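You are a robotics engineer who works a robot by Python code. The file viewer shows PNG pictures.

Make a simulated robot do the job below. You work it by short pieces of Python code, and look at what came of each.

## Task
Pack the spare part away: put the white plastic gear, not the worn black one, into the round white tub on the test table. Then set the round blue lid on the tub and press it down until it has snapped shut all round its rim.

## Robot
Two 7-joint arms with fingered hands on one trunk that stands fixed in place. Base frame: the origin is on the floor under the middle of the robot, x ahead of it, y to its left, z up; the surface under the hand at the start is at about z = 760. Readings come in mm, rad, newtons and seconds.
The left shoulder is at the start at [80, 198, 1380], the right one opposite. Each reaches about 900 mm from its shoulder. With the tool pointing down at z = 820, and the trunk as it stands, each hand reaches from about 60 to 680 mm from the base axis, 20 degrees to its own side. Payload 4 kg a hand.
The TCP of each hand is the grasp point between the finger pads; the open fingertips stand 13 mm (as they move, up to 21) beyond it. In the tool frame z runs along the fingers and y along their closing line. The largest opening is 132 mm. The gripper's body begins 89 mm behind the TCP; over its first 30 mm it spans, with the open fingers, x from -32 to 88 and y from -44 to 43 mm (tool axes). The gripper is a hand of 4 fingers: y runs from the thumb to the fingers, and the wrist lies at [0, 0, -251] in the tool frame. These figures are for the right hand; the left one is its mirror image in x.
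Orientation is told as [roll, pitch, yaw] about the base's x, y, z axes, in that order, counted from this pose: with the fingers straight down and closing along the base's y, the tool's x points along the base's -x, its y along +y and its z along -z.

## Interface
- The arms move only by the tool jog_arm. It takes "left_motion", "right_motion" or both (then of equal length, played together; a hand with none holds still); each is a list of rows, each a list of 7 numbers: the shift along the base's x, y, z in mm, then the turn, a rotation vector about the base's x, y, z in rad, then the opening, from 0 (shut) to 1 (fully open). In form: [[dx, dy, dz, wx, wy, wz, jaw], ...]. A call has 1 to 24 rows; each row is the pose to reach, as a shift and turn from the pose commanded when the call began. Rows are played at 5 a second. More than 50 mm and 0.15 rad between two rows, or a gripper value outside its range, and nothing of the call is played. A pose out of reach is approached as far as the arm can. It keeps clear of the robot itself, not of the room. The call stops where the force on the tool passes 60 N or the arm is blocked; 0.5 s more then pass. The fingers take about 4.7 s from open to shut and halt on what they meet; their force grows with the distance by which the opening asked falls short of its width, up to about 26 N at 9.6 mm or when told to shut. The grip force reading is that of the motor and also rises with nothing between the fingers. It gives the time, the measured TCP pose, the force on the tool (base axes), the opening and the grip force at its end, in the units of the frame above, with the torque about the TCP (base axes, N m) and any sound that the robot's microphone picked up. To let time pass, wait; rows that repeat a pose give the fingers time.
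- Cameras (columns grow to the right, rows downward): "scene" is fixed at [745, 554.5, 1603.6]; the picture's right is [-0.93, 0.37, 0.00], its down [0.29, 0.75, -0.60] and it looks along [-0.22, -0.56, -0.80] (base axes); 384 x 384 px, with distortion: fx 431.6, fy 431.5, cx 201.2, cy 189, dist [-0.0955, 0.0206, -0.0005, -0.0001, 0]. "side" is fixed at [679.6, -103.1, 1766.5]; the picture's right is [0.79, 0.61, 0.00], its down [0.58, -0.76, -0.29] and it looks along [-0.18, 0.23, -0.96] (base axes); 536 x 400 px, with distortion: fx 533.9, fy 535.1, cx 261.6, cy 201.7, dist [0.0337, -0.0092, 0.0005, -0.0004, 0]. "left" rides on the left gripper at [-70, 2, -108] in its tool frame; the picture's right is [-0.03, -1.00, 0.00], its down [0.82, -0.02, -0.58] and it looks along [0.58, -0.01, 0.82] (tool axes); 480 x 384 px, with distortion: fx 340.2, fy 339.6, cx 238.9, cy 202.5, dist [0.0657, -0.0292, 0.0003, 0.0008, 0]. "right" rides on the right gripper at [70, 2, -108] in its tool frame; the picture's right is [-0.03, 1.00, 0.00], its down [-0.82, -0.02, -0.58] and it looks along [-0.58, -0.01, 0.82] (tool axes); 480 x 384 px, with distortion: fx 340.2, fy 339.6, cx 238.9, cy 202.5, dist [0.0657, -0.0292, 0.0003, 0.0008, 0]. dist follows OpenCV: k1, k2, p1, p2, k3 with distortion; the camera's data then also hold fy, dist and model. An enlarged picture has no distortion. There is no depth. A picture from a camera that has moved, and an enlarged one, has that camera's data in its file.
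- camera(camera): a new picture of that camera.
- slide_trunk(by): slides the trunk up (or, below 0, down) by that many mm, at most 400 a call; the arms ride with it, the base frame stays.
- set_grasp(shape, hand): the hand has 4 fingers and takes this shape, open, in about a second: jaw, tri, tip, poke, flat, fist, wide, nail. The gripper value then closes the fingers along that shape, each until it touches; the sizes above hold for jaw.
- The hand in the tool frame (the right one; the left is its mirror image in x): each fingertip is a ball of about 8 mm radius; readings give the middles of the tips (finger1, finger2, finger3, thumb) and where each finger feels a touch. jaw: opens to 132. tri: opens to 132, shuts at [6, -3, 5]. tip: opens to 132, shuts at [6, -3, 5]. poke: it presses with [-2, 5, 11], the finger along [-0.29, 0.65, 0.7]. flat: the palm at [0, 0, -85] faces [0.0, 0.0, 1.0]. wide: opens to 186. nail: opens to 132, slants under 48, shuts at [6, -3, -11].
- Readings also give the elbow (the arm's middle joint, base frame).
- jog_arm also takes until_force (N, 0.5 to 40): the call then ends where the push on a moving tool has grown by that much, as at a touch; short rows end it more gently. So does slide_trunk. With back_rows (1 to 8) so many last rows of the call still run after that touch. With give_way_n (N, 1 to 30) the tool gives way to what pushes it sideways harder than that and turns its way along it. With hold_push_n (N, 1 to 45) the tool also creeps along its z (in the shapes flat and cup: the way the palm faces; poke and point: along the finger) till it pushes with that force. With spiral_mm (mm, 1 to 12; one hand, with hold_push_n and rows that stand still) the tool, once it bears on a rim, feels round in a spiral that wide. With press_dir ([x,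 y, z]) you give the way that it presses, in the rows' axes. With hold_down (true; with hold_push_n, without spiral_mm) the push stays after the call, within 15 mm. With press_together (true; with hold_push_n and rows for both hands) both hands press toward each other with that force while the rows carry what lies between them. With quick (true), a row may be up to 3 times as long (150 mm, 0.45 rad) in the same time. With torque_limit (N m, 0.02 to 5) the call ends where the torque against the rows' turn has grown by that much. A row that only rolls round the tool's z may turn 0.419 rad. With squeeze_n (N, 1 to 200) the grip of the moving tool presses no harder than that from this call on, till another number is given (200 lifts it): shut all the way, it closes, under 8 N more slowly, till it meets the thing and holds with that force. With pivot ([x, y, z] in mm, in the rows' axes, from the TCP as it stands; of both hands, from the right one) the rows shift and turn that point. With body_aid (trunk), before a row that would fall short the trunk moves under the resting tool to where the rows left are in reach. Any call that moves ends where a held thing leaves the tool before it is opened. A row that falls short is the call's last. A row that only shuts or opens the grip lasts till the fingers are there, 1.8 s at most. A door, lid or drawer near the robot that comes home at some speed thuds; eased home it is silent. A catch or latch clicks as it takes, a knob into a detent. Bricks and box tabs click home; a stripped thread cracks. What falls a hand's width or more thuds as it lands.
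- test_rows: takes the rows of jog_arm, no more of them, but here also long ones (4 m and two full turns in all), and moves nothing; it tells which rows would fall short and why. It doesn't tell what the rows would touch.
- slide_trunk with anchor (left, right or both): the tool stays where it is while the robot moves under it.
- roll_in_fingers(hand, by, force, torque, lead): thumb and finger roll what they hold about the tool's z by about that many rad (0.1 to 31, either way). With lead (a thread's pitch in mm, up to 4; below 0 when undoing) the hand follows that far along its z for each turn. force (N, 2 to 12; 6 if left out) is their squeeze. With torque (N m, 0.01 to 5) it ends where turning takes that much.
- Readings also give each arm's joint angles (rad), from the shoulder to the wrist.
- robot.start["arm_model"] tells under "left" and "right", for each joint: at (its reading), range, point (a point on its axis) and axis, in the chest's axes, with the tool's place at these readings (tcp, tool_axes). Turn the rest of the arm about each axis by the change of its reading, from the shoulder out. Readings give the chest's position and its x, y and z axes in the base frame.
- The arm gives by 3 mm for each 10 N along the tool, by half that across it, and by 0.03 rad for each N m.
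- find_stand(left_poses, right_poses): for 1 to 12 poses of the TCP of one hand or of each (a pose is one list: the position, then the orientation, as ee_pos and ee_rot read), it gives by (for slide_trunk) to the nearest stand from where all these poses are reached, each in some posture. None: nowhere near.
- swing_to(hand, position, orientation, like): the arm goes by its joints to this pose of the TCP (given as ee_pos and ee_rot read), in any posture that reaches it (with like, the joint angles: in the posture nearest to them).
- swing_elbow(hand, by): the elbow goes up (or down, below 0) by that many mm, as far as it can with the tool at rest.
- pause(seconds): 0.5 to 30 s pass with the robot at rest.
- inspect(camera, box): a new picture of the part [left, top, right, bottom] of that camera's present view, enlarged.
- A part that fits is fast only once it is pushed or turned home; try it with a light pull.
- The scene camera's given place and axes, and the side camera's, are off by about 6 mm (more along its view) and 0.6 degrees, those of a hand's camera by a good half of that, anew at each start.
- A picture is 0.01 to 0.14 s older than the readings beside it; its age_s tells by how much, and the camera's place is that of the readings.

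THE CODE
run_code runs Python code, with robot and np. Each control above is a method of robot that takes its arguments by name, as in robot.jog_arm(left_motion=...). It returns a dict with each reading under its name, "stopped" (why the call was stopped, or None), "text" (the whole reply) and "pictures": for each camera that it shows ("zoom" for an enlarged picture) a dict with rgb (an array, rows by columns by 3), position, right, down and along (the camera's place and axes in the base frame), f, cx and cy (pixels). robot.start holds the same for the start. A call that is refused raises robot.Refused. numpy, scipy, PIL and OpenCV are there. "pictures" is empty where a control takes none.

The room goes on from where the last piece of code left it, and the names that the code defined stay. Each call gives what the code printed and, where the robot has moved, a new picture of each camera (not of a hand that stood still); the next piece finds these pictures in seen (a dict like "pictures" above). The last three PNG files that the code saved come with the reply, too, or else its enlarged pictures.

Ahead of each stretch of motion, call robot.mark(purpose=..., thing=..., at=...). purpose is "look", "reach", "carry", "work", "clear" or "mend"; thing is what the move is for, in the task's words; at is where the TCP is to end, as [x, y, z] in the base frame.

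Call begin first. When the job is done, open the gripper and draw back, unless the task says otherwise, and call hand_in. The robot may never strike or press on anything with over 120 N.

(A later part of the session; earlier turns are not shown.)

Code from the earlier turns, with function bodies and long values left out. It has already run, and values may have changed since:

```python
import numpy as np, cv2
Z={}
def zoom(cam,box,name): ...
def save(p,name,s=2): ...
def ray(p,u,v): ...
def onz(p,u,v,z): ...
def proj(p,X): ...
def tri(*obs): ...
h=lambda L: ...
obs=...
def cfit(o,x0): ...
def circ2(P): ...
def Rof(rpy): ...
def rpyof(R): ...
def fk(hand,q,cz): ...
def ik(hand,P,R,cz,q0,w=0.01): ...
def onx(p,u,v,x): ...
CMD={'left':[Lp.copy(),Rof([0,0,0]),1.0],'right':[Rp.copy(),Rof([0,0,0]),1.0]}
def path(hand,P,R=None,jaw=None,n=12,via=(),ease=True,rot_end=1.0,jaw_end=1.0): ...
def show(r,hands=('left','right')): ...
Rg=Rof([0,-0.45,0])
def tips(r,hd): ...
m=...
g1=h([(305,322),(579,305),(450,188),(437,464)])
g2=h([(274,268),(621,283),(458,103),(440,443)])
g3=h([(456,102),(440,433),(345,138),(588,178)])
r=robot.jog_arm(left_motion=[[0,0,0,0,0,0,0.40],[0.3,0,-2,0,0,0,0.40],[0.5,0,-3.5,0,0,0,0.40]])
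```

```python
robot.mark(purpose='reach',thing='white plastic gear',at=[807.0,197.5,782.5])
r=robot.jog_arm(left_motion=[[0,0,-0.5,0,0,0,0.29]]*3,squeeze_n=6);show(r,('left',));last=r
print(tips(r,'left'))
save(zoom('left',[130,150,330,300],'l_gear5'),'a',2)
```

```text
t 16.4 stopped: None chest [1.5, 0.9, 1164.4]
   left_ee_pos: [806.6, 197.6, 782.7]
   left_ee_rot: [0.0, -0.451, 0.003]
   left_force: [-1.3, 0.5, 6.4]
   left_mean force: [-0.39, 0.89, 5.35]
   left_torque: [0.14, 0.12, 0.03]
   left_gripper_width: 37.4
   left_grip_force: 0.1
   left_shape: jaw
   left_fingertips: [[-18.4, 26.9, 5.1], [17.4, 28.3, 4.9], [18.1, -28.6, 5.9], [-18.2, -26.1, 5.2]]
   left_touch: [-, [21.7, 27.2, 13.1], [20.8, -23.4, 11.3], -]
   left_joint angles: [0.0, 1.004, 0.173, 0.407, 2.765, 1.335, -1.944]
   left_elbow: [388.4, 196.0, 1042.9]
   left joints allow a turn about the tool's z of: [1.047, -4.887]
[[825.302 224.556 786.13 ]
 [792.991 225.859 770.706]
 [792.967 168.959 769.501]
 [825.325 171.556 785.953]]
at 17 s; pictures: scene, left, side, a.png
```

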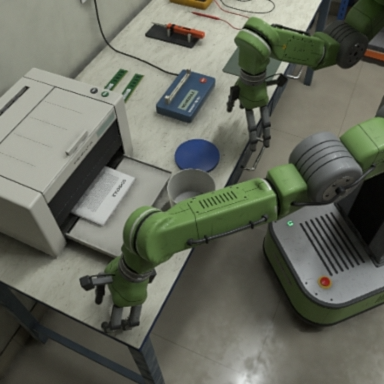

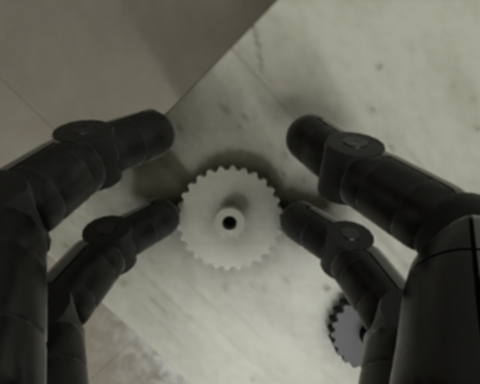

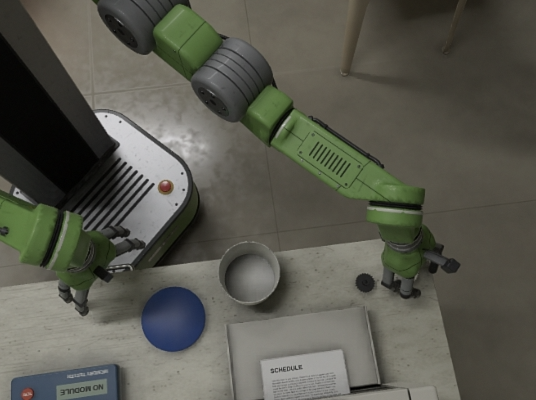

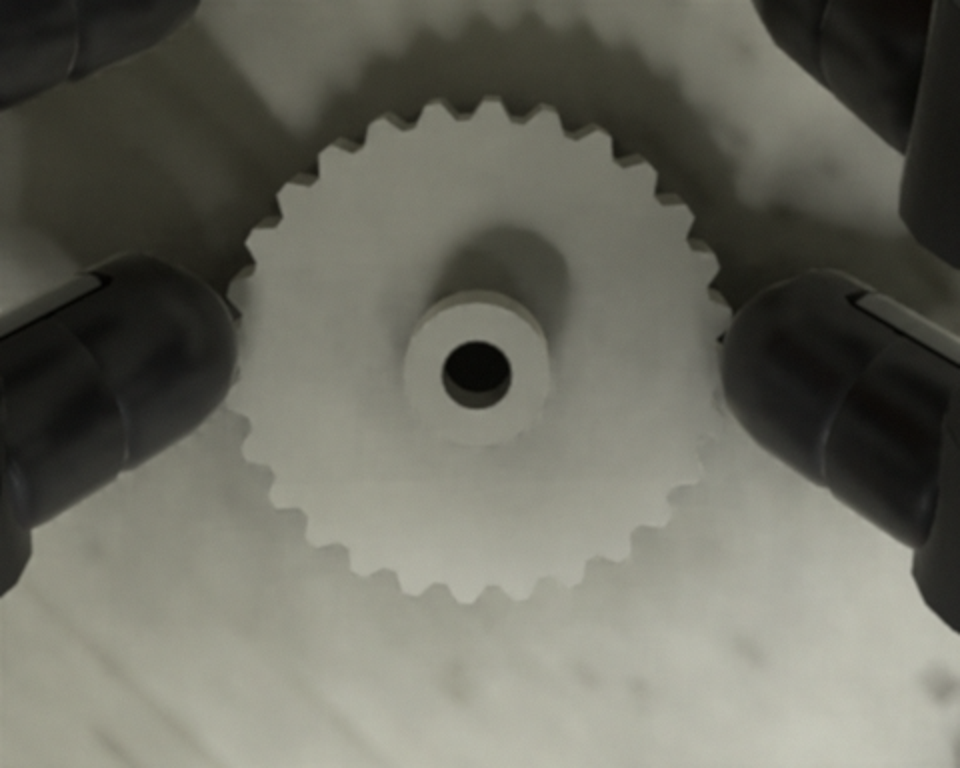

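```python
robot.mark(purpose='carry',thing='white plastic gear',at=[805.0,197.5,806.0])
r=robot.jog_arm(left_motion=[[-0.003*z*z,0,z,0,0,0,0.29] for z in [2,6,12,19,26]]);show(r,('left',));last=r
print(tips(r,'left'))
save(zoom('left',[130,150,330,300],'l_gear6'),'a',2)
```

```text
t 18.1 stopped: None chest [3.1, 0.8, 1164.4]
   left_ee_pos: [803.9, 197.4, 805.6]
   left_ee_rot: [-0.001, -0.445, 0.003]
   left_force: [0.2, 0.2, -0.5]
   left_torque: [0.04, -0.01, -0.02]
   left_gripper_width: 38.1
   left_grip_force: 0.0
   left_shape: jaw
   left_fingertips: [[-18.4, 26.9, 5.1], [17.6, 27.0, 4.9], [18.2, -26.4, 5.2], [-19.0, -26.9, 5.4]]
   left_joint angles: [0.0, 0.948, 0.267, 0.443, 2.733, 1.433, -1.981]
   left_elbow: [388.0, 197.4, 1041.5]
   left joints allow a turn about the tool's z of: [1.047, -4.887]
[[822.634 224.351 808.893]
 [790.054 224.354 793.577]
 [789.779 170.952 793.096]
 [823.443 170.553 808.929]]
at 18 s; pictures: scene, left, side, a.png
```

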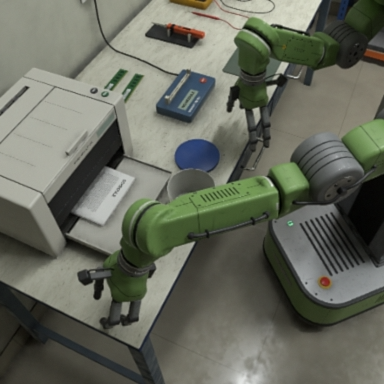

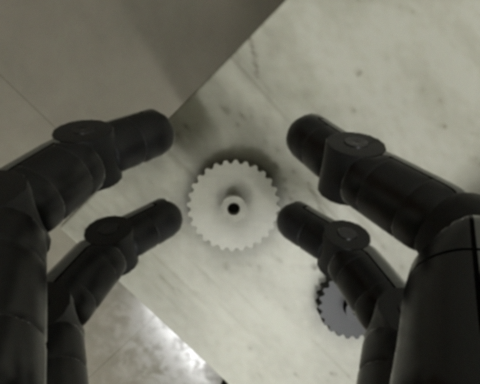

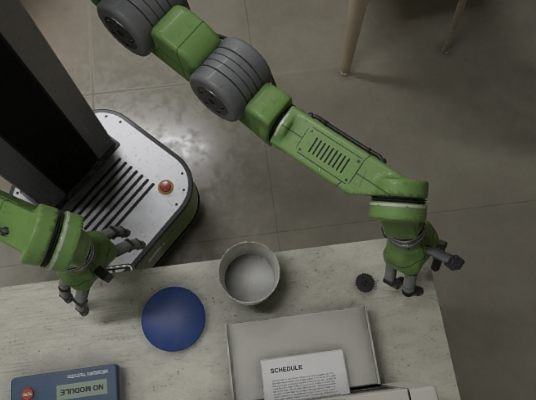

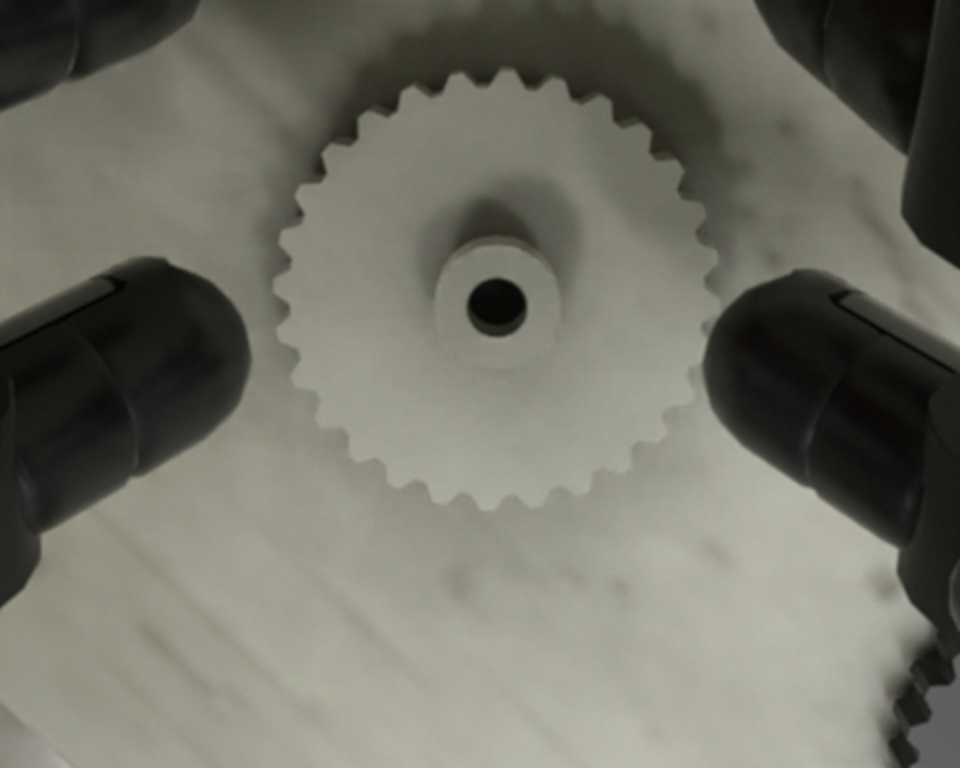

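```python
robot.mark(purpose='mend',thing='white plastic gear',at=[800.0,198.0,800.0])
r=robot.set_grasp(shape='nail',hand='left');show(r,('left',));print(tips(r,'left'))
r=robot.jog_arm(left_motion=[[-5*s,1.5*s,-8*s,0,0,0,1-(1-0.385)*s] for s in np.linspace(0,1,15)[1:].tolist()],squeeze_n=10);show(r,('left',));last=r
print(tips(r,'left'))
save(zoom('left',[60,80,420,368],'l_gear7'),'a',2)
save(zoom('scene',[80,265,160,345],'x2'),'b',2)
save(zoom('side',[345,225,465,315],'x3'),'c',2)
```

```text
t 19.0 stopped: None chest [3.2, 0.8, 1164.4]
   left_ee_pos: [804.0, 197.4, 805.4]
   left_ee_rot: [-0.001, -0.445, 0.003]
   left_force: [0.2, -0.5, 0.1]
   left_torque: [0.0, 0.0, 0.0]
   left_gripper_width: 125.8
   left_grip_force: 0.1
   left_shape: nail
   left_fingertips: [[-17.9, 73.3, 5.5], [18.1, 69.5, 5.5], [18.2, -71.2, 7.2], [-17.3, -72.4, 7.3]]
   left_joint angles: [0.0, 0.949, 0.267, 0.443, 2.733, 1.433, -1.981]
   left_elbow: [388.0, 197.4, 1041.5]
[[822.336 270.75  808.075]
 [789.852 266.852 792.582]
 [790.855 126.153 791.131]
 [822.943 125.049 806.323]]
t 25.8 stopped: None chest [3.2, 0.8, 1164.4]
   left_ee_pos: [799.7, 198.9, 796.0]
   left_ee_rot: [-0.001, -0.445, 0.003]
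   left_force: [-0.9, -0.3, -0.2]
   left_torque: [-0.01, 0.03, 0.0]
   left_gripper_width: 49.2
   left_grip_force: 0.1
   left_shape: nail
   left_fingertips: [[-18.0, 29.6, -9.5], [18.5, 30.6, -9.2], [18.0, -29.4, -9.6], [-17.6, -30.4, -8.3]]
   left_joint angles: [0.003, 0.902, 0.293, 0.469, 2.731, 1.44, -1.986]
   left_elbow: [381.0, 199.3, 1030.9]
   left joints allow a turn about the tool's z of: [1.047, -4.887]
[[811.782 228.546 812.296]
 [778.963 229.447 796.313]
 [779.396 169.449 796.943]
 [812.091 168.545 811.095]]
at 26 s; pictures: scene, left, side, a.png, b.png, c.png
```

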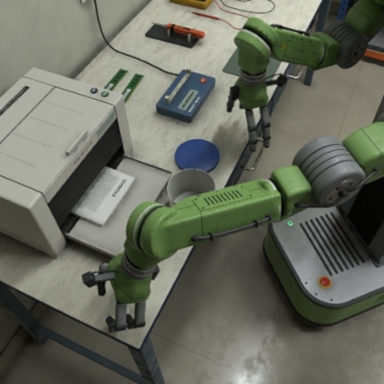

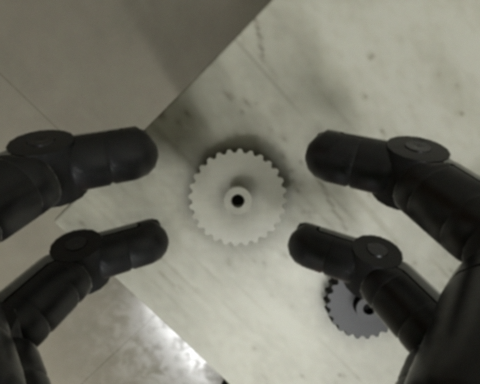

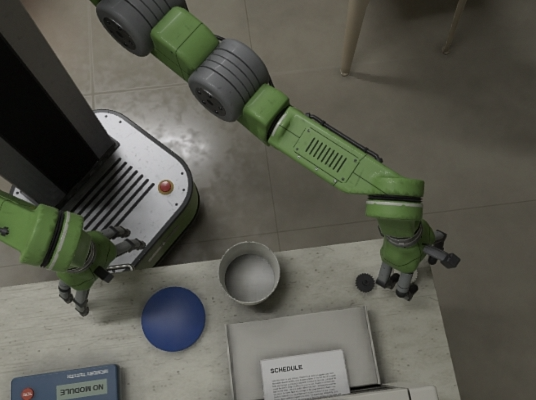

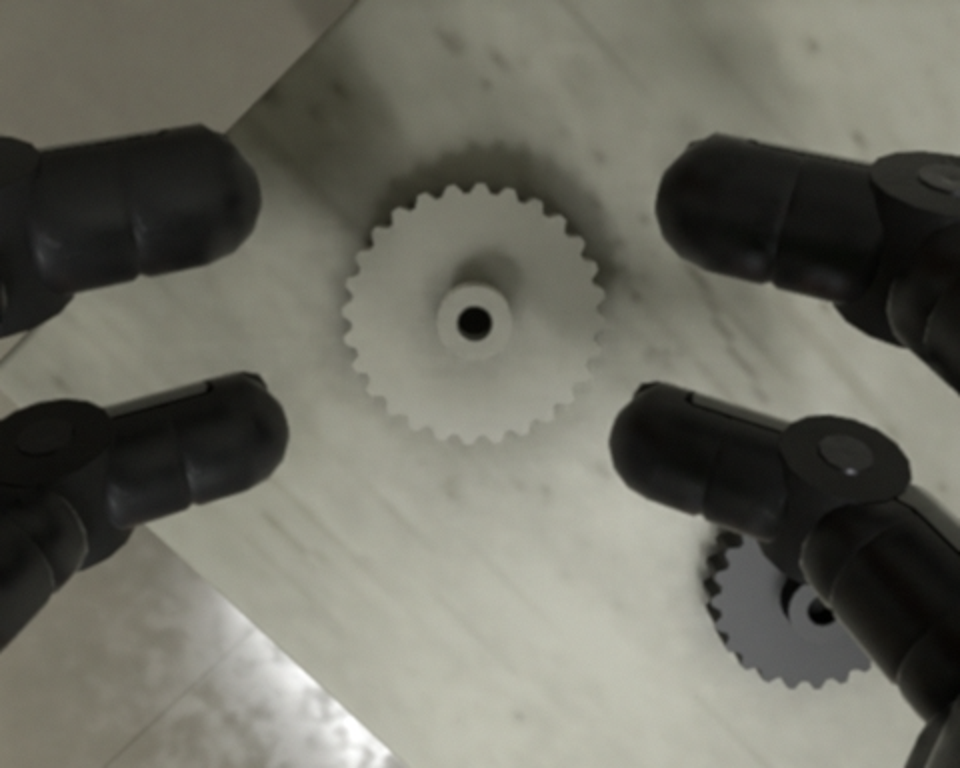

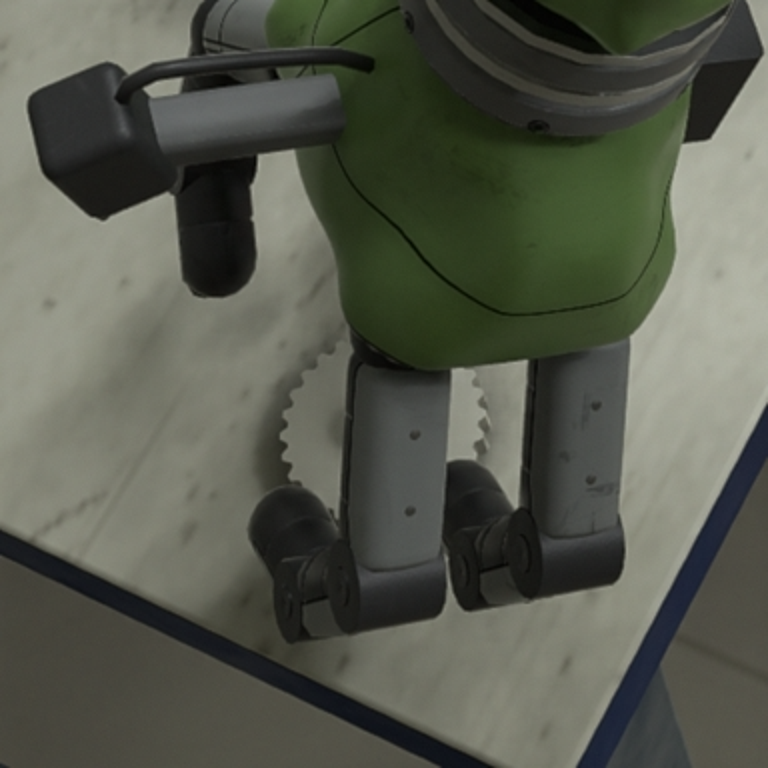

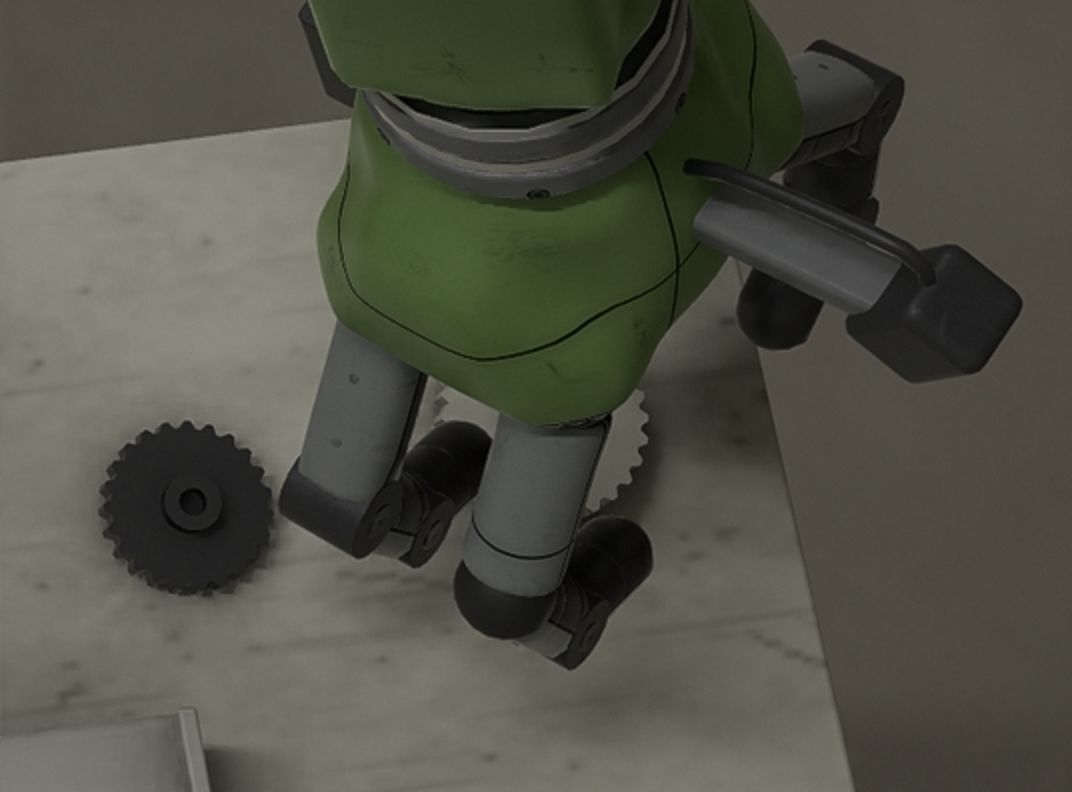

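```python
def tool_onx(p,u,v,P,rpy,x):
    o,d=ray(p,u,v);R=Rof(rpy);o=R.T@(o-np.array(P));d=R.T@d;return o+d*(x-o[0])/d[0]
P7,E7=[799.7,198.9,796.0],[-0.001,-0.445,0.003]
for nm,uv,x in [('dip2',(45,436),9),('dip3',(846,453),9),('ball2',(230,432),18),('ball3',(668,443),18),('nail2',(260,376),13),('nail3',(640,385),13)]:
    print('nail',nm,tool_onx(Z['l_gear7'],*h(uv),P7,E7,x))
P2,E2=[806.5,197.0,783.2],[-0.001,-0.447,0.003]
for nm,uv,x in [('dip3',(908,337),9),('ball2',(151,277),18),('ball3',(745,289),18)]:
    print('jaw',nm,tool_onx(Z['l_gear2'],*h(uv),P2,E2,x))
CMD['left']=[np.array(last['left_ee_pos']),Rg,0.385]
for pitch in [-0.7,-0.8,-0.9,-1.0,-1.1,-1.2]:
    R=Rof([0,pitch,0]);T=np.array([792.3,198.3,768.5])-R@np.array([18,0,-9.5])
    rows,_=path('left',T,R,0.42,n=8)
    print(pitch,T,robot.test_rows(left_motion=rows)['text'][:300],ik('left',T,R,1164.4,np.array(last['left_joint angles'])))
save(zoom('left',[110,200,190,264],'x1'),'a',2)
save(zoom('left',[270,205,350,269],'x1b'),'b',2)
save(zoom('left',[300,265,400,345],'x1c'),'c',2)
```

```text
nail dip2 [  9.     55.64  -20.622]
nail dip3 [  9.    -46.473 -21.03 ]
nail ball2 [18.    35.959 -9.152]
nail ball3 [ 18.    -26.815  -9.757]
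nail nail2 [13.    32.424 -2.445]
nail nail3 [ 13.    -23.16   -2.814]
jaw dip3 [  9.    -46.964 -16.1  ]
jaw ball2 [18.    41.486  3.354]
jaw ball3 [ 18.    -34.391   3.188]
-0.7 [812.187 198.3   772.83 ] every row is in reach
left fingertips at the last pose, as now bent (base frame): [[820.0, 228.0, 793.0], [793.0, 228.0, 770.0], [793.0, 168.0, 769.0], [821.0, 167.0, 792.0]] (array([ 0.002,  0.659,  0.32 ,  0.698,  2.831,  1.147, -1.886]), np.float64(4.4100340916213965e-07))
-0.8 [811.656 198.3   774.794] every row is in reach
left fingertips at the last pose, as now bent (base frame): [[818.0, 228.0, 795.0], [793.0, 228.0, 770.0], [793.0, 168.0, 770.0], [818.0, 167.0, 795.0]] (array([ 0.002,  0.563,  0.336,  0.8  ,  2.861,  1.053, -1.857]), np.float64(5.946970430110568e-07))
-0.9 [810.931 198.3   776.695] every row is in reach
left fingertips at the last pose, as now bent (base frame): [[815.0, 228.0, 798.0], [793.0, 228.0, 770.0], [793.0, 168.0, 770.0], [816.0, 167.0, 797.0]] (array([-0.002,  0.732, -0.211,  1.237,  2.862,  1.004, -1.831]), np.float64(1.5296996132364715))
-1.0 [810.019 198.3   778.514] every row is in reach
left fingertips at the last pose, as now bent (base frame): [[812.0, 228.0, 800.0], [793.0, 228.0, 770.0], [793.0, 168.0, 770.0], [813.0, 167.0, 799.0]] (array([-0.012,  0.671, -0.211,  1.282,  2.862,  0.871, -1.756]), np.float64(5.142488505132989))
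-1.1 [808.931 198.3   780.233] left hand would fall short: row 7, 8 (row 7: joint 3, 5 at its end (1 is at the shoulder); short by 3.0 mm and 0.087 rad; another posture of the arm reaches the last pose; with body_aid the robot looks for a place from which the rows are in reach)
left fingertips at the last pose, as now bent (base  (array([-0.02 ,  0.62 , -0.211,  1.302,  2.862,  0.717, -1.67 ]), np.float64(7.665941650786872))
-1.2 [807.677 198.3   781.834] left hand would fall short: row 6, 7, 8 (row 6: joint 3, 5 at its end (1 is at the shoulder); short by 3.0 mm and 0.052 rad; another posture of the arm reaches the last pose; with body_aid the robot looks for a place from which the rows are in reach)
left fingertips at the last pose, as now bent (ba (array([-0.009,  0.216,  1.056,  0.035,  2.862,  0.124, -1.352]), np.float64(3.855705211109263))
at 26 s; pictures: scene, side, a.png, b.png, c.png
```

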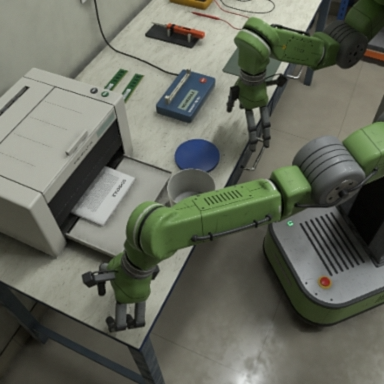

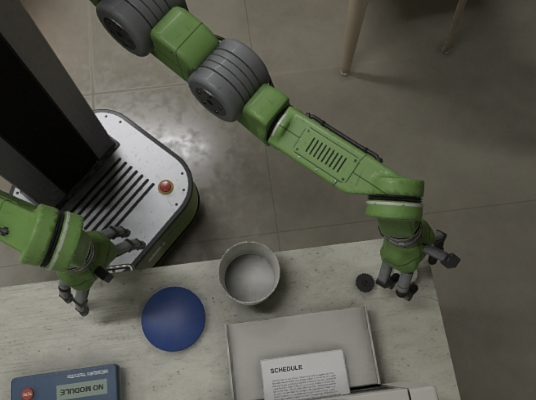

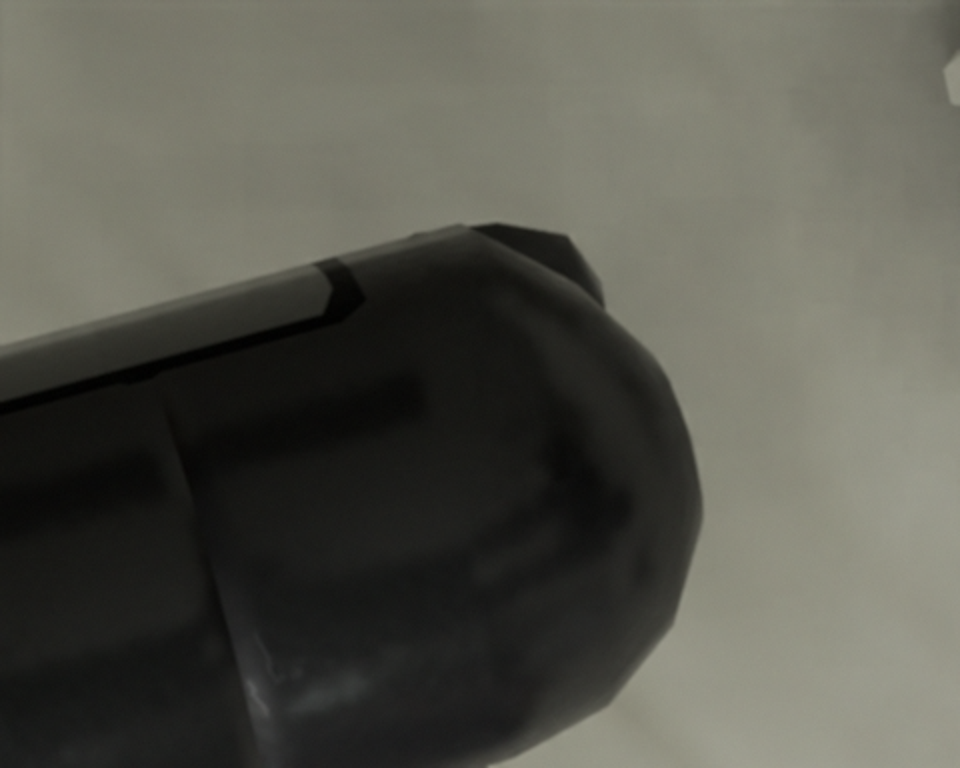

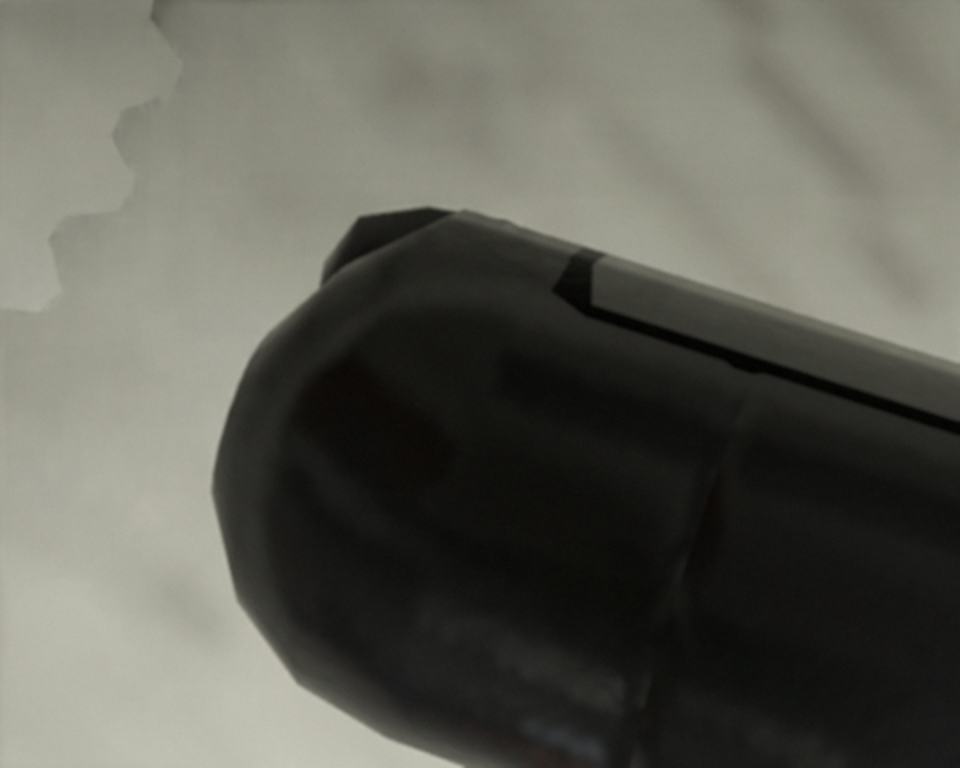

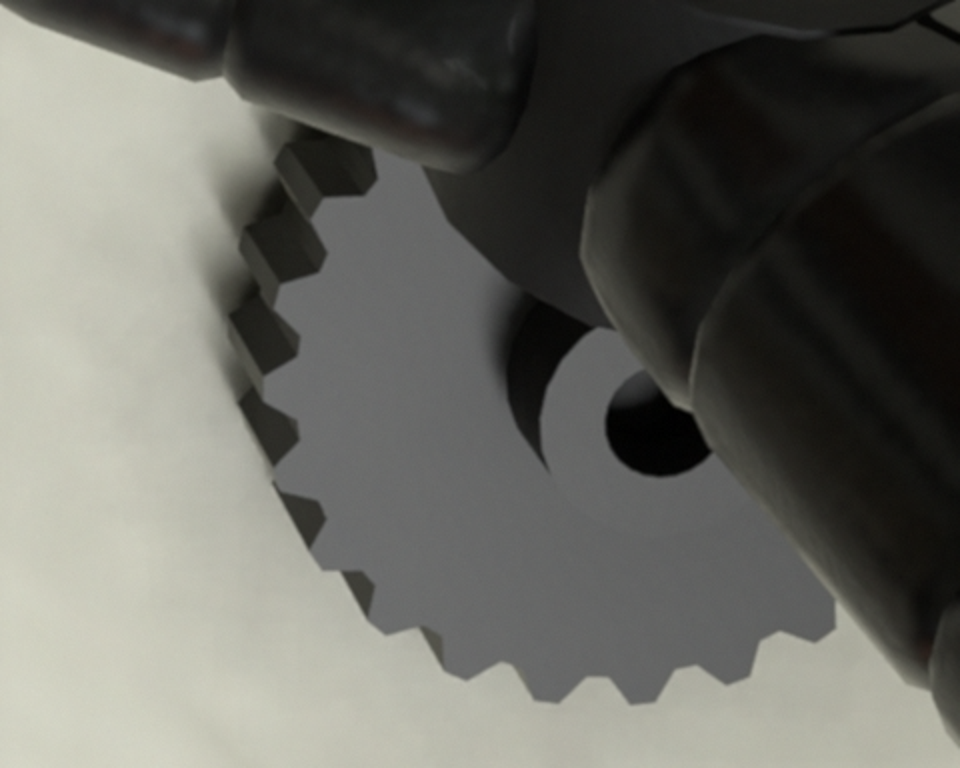

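```python
for k,uv in [('l_gear5',(477,374)),('l_gear6',(497,307)),('l_gear7',(474,323))]: print(k,onz(Z[k],*h(uv),774))
T=np.array([792.8,198.0,769.7])-Rg@np.array([18,0,-9.3]);print(T)
robot.mark(purpose='reach',thing='white plastic gear',at=[float(a) for a in T])
CMD['left']=[np.array([799.2,198.9,796.0]),Rg,0.385]
rows,new=path('left',T+[0,0,-0.5],Rg,0.385,n=8,via=[T+[0,0,17],T+[0,0,8]])
r=robot.jog_arm(left_motion=rows,until_force=7);show(r,('left',));last=r
print(tips(r,'left'))
save(zoom('left',[130,165,330,315],'l_gear8'),'a',2)
```

```text
l_gear5 [791.694 201.372 774.   ]
l_gear6 [792.014 199.227 774.   ]
l_gear7 [792.369 200.027 774.   ]
[813.053 198.    769.155]
t 28.1 stopped: None chest [3.2, 0.8, 1164.4]
   left_ee_pos: [814.0, 198.2, 769.6]
   left_ee_rot: [-0.001, -0.445, 0.003]
   left_force: [0.2, -0.4, 0.6]
   left_torque: [0.04, 0.01, -0.02]
   left_gripper_width: 50.2
   left_grip_force: 0.0
   left_shape: nail
   left_fingertips: [[-17.4, 32.7, -9.2], [18.1, 32.8, -8.5], [18.7, -33.1, -8.7], [-18.8, -33.7, -9.5]]
   left_touch: [-, [23.2, 30.0, -0.5], -, -]
   left_joint angles: [0.002, 1.176, -0.026, 0.323, 2.813, 1.203, -1.902]
   left_elbow: [405.3, 200.3, 1066.9]
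   left joints allow a turn about the tool's z of: [1.047, -4.887]
[[825.661 230.944 785.364]
 [793.92  230.948 769.451]
 [793.461 165.047 769.433]
 [826.966 164.548 786.298]]
at 28 s; pictures: scene, left, side, a.png
```

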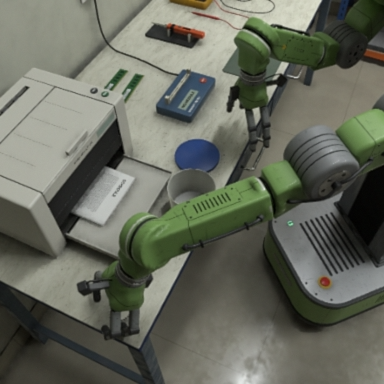

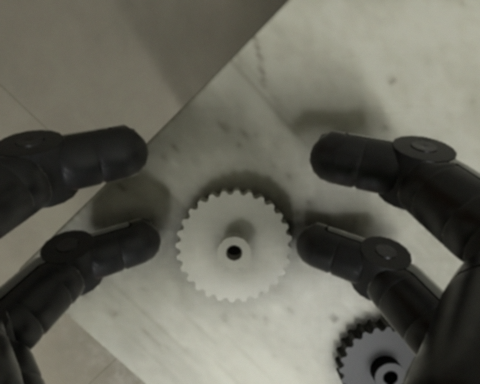

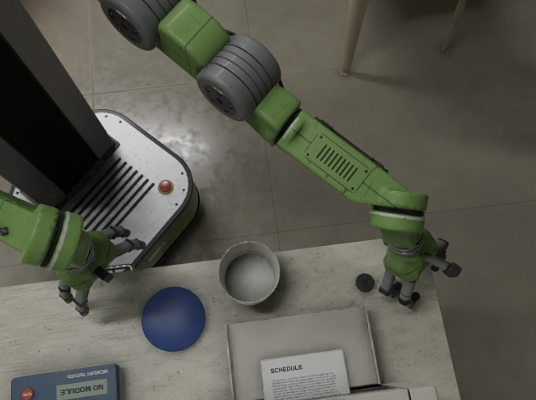

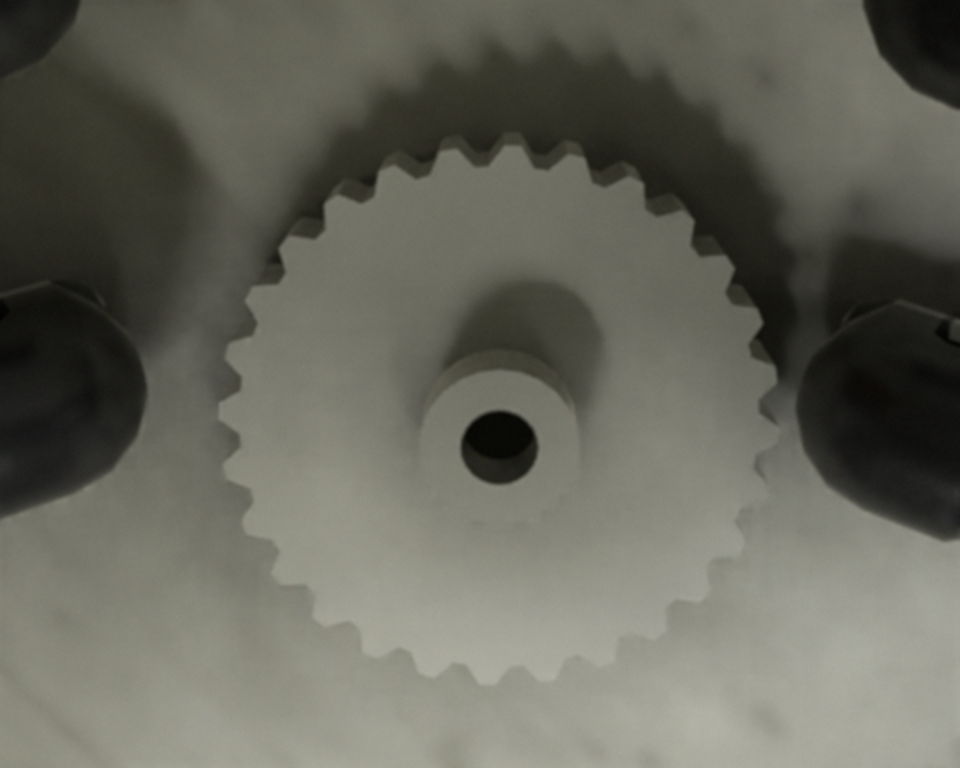

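```python
robot.mark(purpose='reach',thing='white plastic gear',at=[813.5,196.2,768.0])
r=robot.jog_arm(left_motion=[[-0.8,-2,-1.5,0,0,0,0.385],[-0.8,-2,-3,0,0,0,0.35],[-0.8,-2,-3,0,0,0,0.0],[-0.8,-2,-3,0,0,0,0.0]],squeeze_n=8);show(r,('left',));last=r
print(tips(r,'left'))
save(zoom('left',[130,165,330,315],'l_gear9'),'a',2)
```

```text
t 34.1 stopped: None chest [2.9, 0.7, 1164.4]
   left_ee_pos: [811.7, 196.3, 766.3]
   left_ee_rot: [-0.001, -0.445, 0.003]
   left_force: [-0.2, -0.6, 1.3]
   left_mean force: [-0.45, -0.4, 1.59]
   left_torque: [-0.02, 0.02, -0.04]
   left_gripper_width: 17.7
   left_grip_force: 3.2
   left_shape: nail
   left_fingertips: [[-18.2, 3.4, -12.2], [18.3, 27.8, -10.9], [17.8, -27.7, -10.9], [-18.0, -9.6, -10.6]]
   left_touch: [-, [20.2, 21.9, -9.3], [19.4, -22.3, -9.1], -]
   left_joint angles: [-0.002, 1.143, 0.005, 0.333, 2.808, 1.213, -1.901]
   left_elbow: [403.5, 194.5, 1056.2]
   left joints allow a turn about the tool's z of: [1.047, -4.887]
[[822.867 199.746 785.143]
 [790.419 224.047 768.236]
 [791.013 168.549 768.501]
 [823.409 186.746 783.625]]
at 35 s; pictures: scene, left, side, a.png
```

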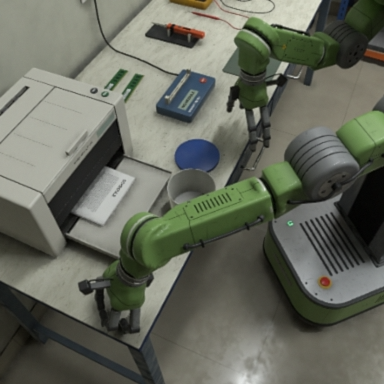

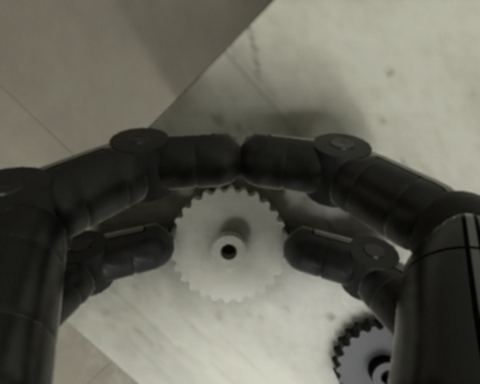

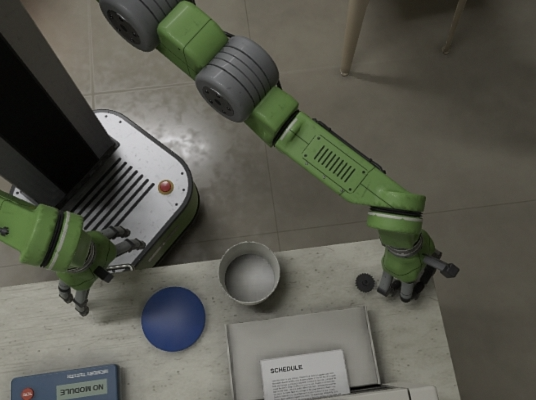

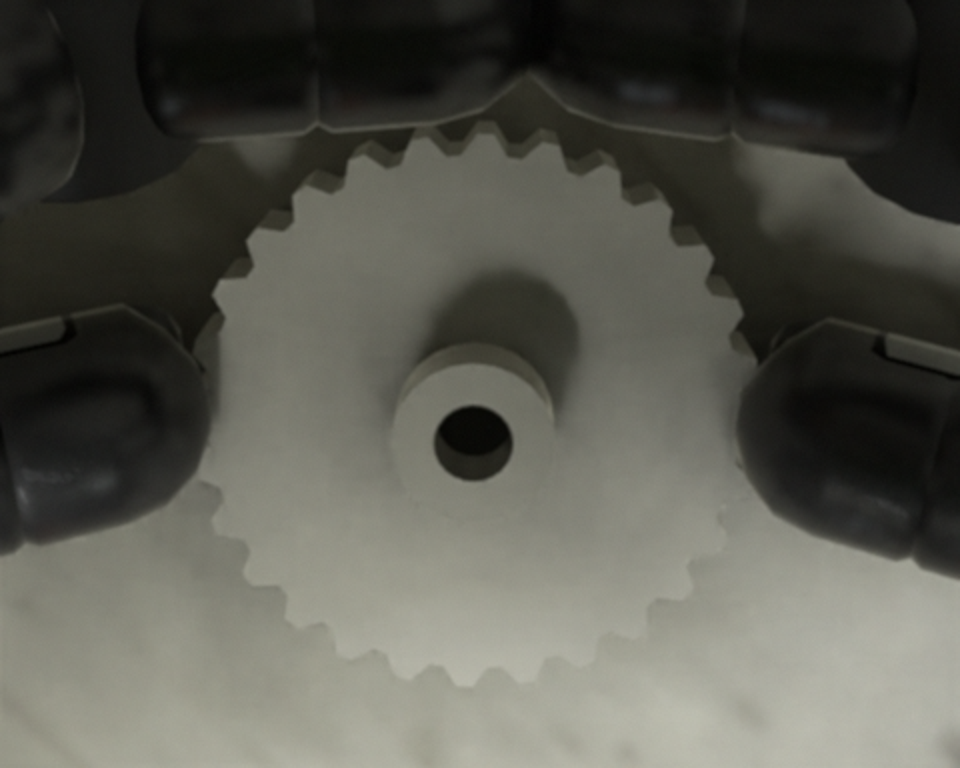

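```python
robot.mark(purpose='carry',thing='white plastic gear',at=[809.0,196.2,790.0])
r=robot.jog_arm(left_motion=[[-0.005*z*z,0,z,0,0,0,0.0] for z in [3,9,17,25]]);show(r,('left',));last=r
print(tips(r,'left'))
save(zoom('left',[130,165,330,315],'l_gear10'),'a',2)
```

```text
t 37.0 stopped: None chest [3.2, 0.8, 1164.4]
   left_ee_pos: [808.8, 195.6, 792.8]
   left_ee_rot: [-0.001, -0.447, 0.003]
   left_force: [0.4, -0.2, -0.3]
   left_torque: [0.0, 0.01, 0.01]
   left_gripper_width: 17.7
   left_grip_force: 3.3
   left_shape: nail
   left_fingertips: [[-18.2, 3.4, -12.2], [18.3, 27.8, -10.9], [17.8, -27.7, -10.9], [-18.0, -9.6, -10.6]]
   left_touch: [-, [18.8, 22.2, -9.1], [19.7, -21.7, -9.8], -]
   left_joint angles: [0.0, 1.005, 0.194, 0.401, 2.759, 1.358, -1.953]
   left_elbow: [388.8, 195.2, 1047.8]
   left joints allow a turn about the tool's z of: [1.047, -4.887]
[[819.929 199.046 811.665]
 [787.515 223.347 794.694]
 [788.108 167.849 794.96 ]
 [820.474 186.046 810.148]]
at 38 s; pictures: scene, left, side, a.png
```

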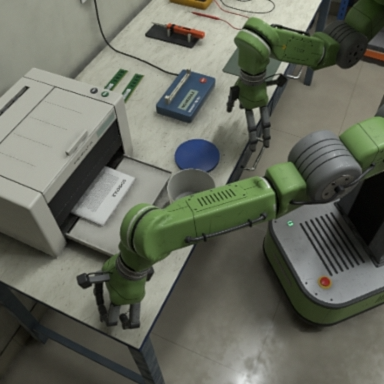

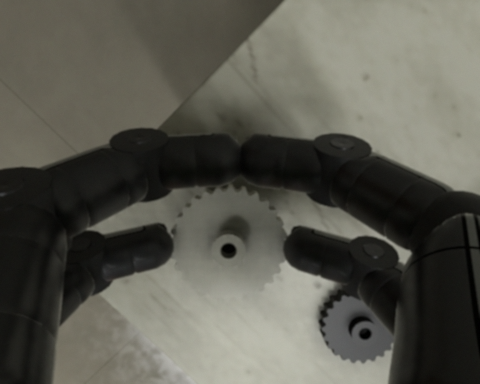

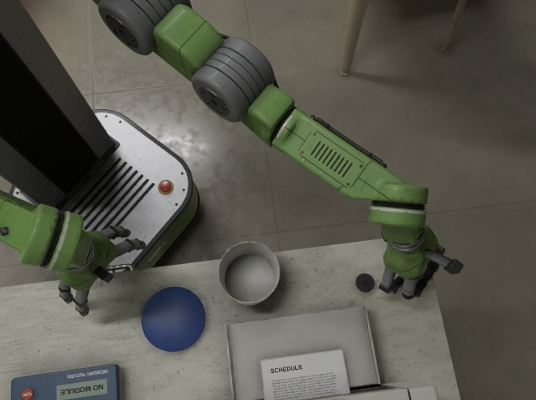

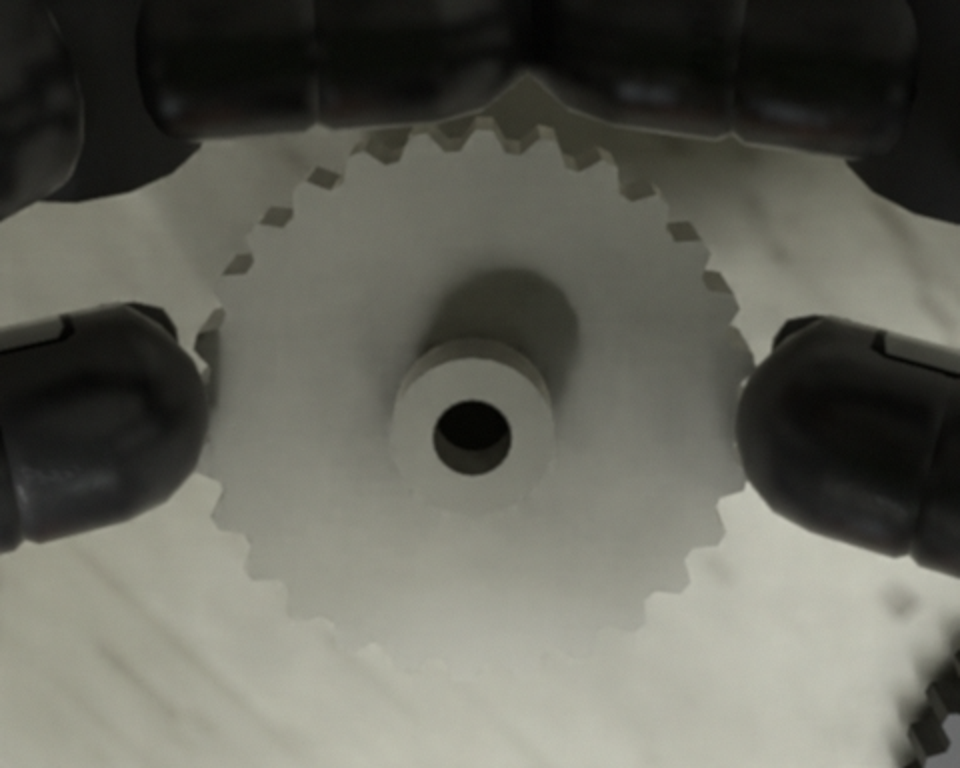

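```python
CMD['left']=[np.array(last['left_ee_pos']),Rg,0.0]
Rt=Rof([0,-0.4,-0.3]); gt=np.array([18,0,-11.])
T=np.array([567,9,862.])-Rt@gt
robot.mark(purpose='carry',thing='white plastic gear',at=[float(a) for a in T])
rows,new=path('left',T,Rt,0.0,n=14,via=[[785,175,880],T+[30,25,45]])
t=robot.test_rows(left_motion=rows);print(t['text'])
print(np.array(rows)[:,:3]+CMD['left'][0])
if 'every row' in t['text']:
    r=robot.jog_arm(left_motion=rows);CMD['left']=new;show(r,('left',));last=r
    print(tips(r,'left'))
    save(zoom('left',[30,48,450,384],'l_tub'),'a',2)
    save(zoom('scene',[145,135,245,235],'x2'),'b',2)
```

```text
every row is in reach
left fingertips at the last pose, as now bent (base frame): [[600.0, 3.0, 876.0], [576.0, 36.0, 861.0], [560.0, -17.0, 861.0], [597.0, -10.0, 875.0]]
[[805.836 193.028 801.593]
 [799.637 187.634 813.89 ]
 [788.985 178.347 828.104]
 [773.174 164.55  842.654]
 [752.317 146.344 856.111]
 [727.412 124.609 867.307]
 [700.19  100.867 875.414]
 [672.804  77.008 880.004]
 [647.424  54.936 881.07 ]
 [625.84   36.214 879.018]
 [609.14   21.786 874.625]
 [597.556  11.838 868.964]
 [590.514   5.846 863.287]
 [586.931   2.835 858.878]]
t 42.7 stopped: None chest [2.8, -1.7, 1164.6]
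   left_ee_pos: [587.0, 3.8, 857.6]
   left_ee_rot: [0.002, -0.397, -0.302]
   left_force: [0.1, 0.2, 0.3]
   left_torque: [0.07, 0.0, 0.0]
   left_gripper_width: 17.2
   left_grip_force: 3.0
   left_shape: nail
   left_fingertips: [[-18.2, 3.4, -12.2], [18.3, 27.8, -10.9], [17.8, -27.7, -10.9], [-18.0, -9.6, -10.6]]
   left_touch: [-, [19.0, 22.3, -8.4], [19.0, -22.5, -8.5], -]
   left_joint angles: [-0.38, 0.005, 1.122, 1.012, 2.354, 2.164, -2.257]
   left_elbow: [234.6, 136.4, 956.0]
   left joints allow a turn about the tool's z of: [0.873, -5.411]
[[599.523   3.434 875.894]
 [575.105  36.601 860.628]
 [559.079 -16.538 860.719]
 [596.081  -9.106 874.318]]
at 44 s; pictures: scene, left, side, a.png, b.png
```

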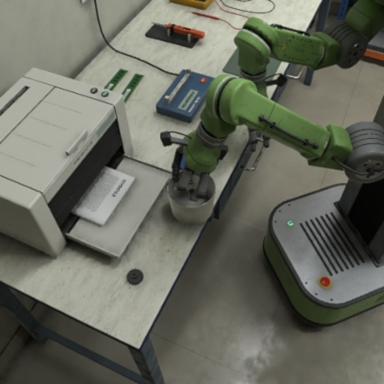

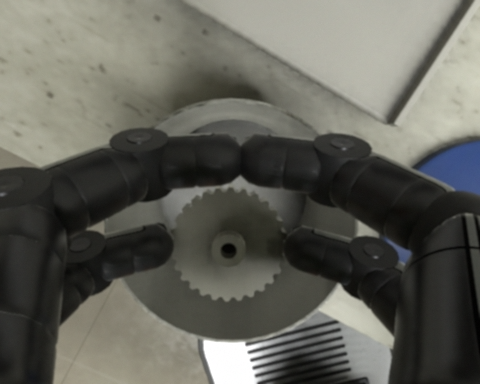

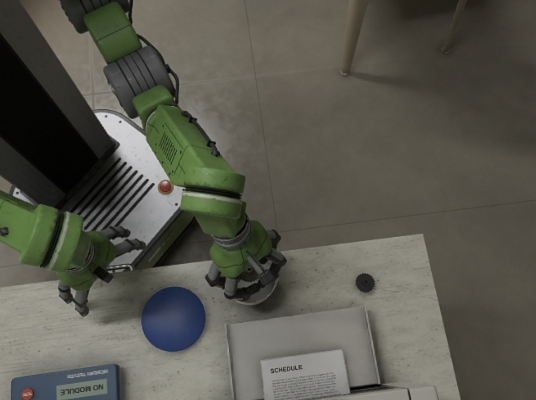

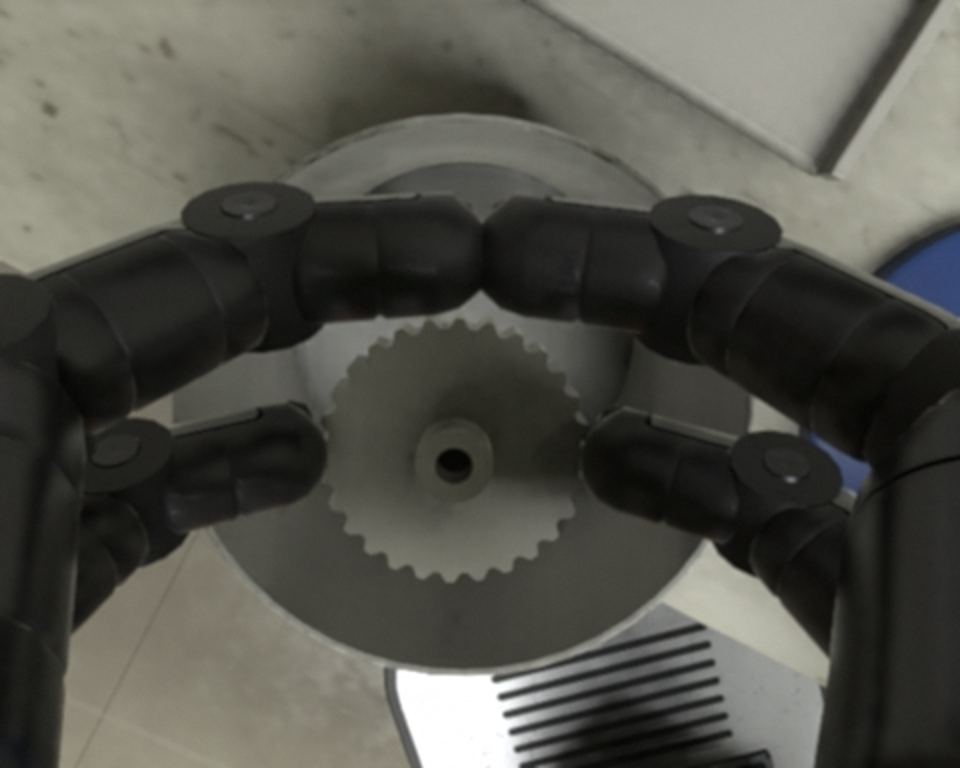

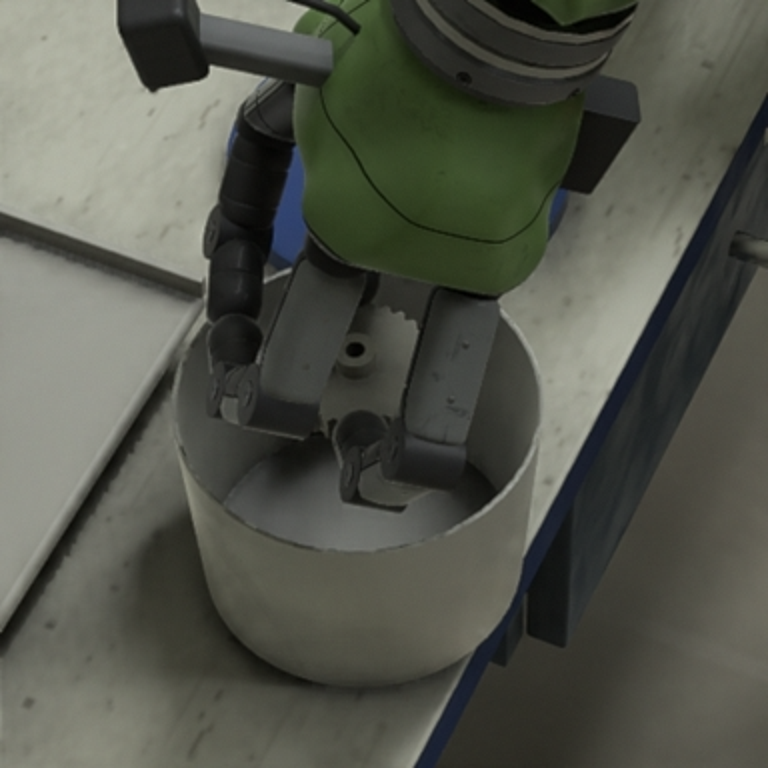

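```python
rim=h([(465,113),(173,400),(752,405),(455,674),(210,535),(712,540)])
for z in [836,838,840,842,844,846]: print(z,circ2([onz(Z['l_tub'],u,v,z) for u,v in rim]))
# tub height from the right camera's first picture: base circle on the table against the rim
base=h([(203,300),(250,170),(350,101),(460,79),(530,88)])
for z in [760,761.5]: print('base',z,circ2([onz(Z['r_tub'],u,v,z) for u,v in base]))
for z in [838,840,842,844]: print('rim',z,circ2([onz(Z['r_tub'],u,v,z) for u,v in obs['rim']['r_tub']]))
base=h([(1165-768,738),(960-768,650),(1050-768,715),(1290-768,712),(1370-768,650)])
print('sc base',circ2([onz(Z['sc_tub'],u,v,760) for u,v in base]))
for z in [836,838,840,842,844]: print('rim',z,circ2([onz(Z['sc_tub'],u,v,z) for u,v in obs['rim']['sc_tub']]))
```

```text
836 [566.826  12.369  57.013]
838 [567.408  12.181  56.245]
840 [567.989  11.993  55.477]
842 [568.571  11.804  54.709]
844 [569.152  11.616  53.941]
846 [569.733  11.428  53.174]
base 760 [568.576   7.45   48.06 ]
base 761.5 [567.502   6.865  47.874]
rim 838 [569.934   8.474  54.151]
rim 840 [568.131   7.489  53.801]
rim 842 [566.328   6.504  53.451]
rim 844 [564.525   5.52   53.101]
sc base [553.079   8.365  49.422]
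rim 836 [552.925   7.352  54.32 ]
rim 838 [553.426   8.778  54.178]
rim 840 [553.926  10.203  54.037]
rim 842 [554.427  11.629  53.895]
rim 844 [554.927  13.055  53.754]
at 44 s; pictures: none, as the robot has not moved
```

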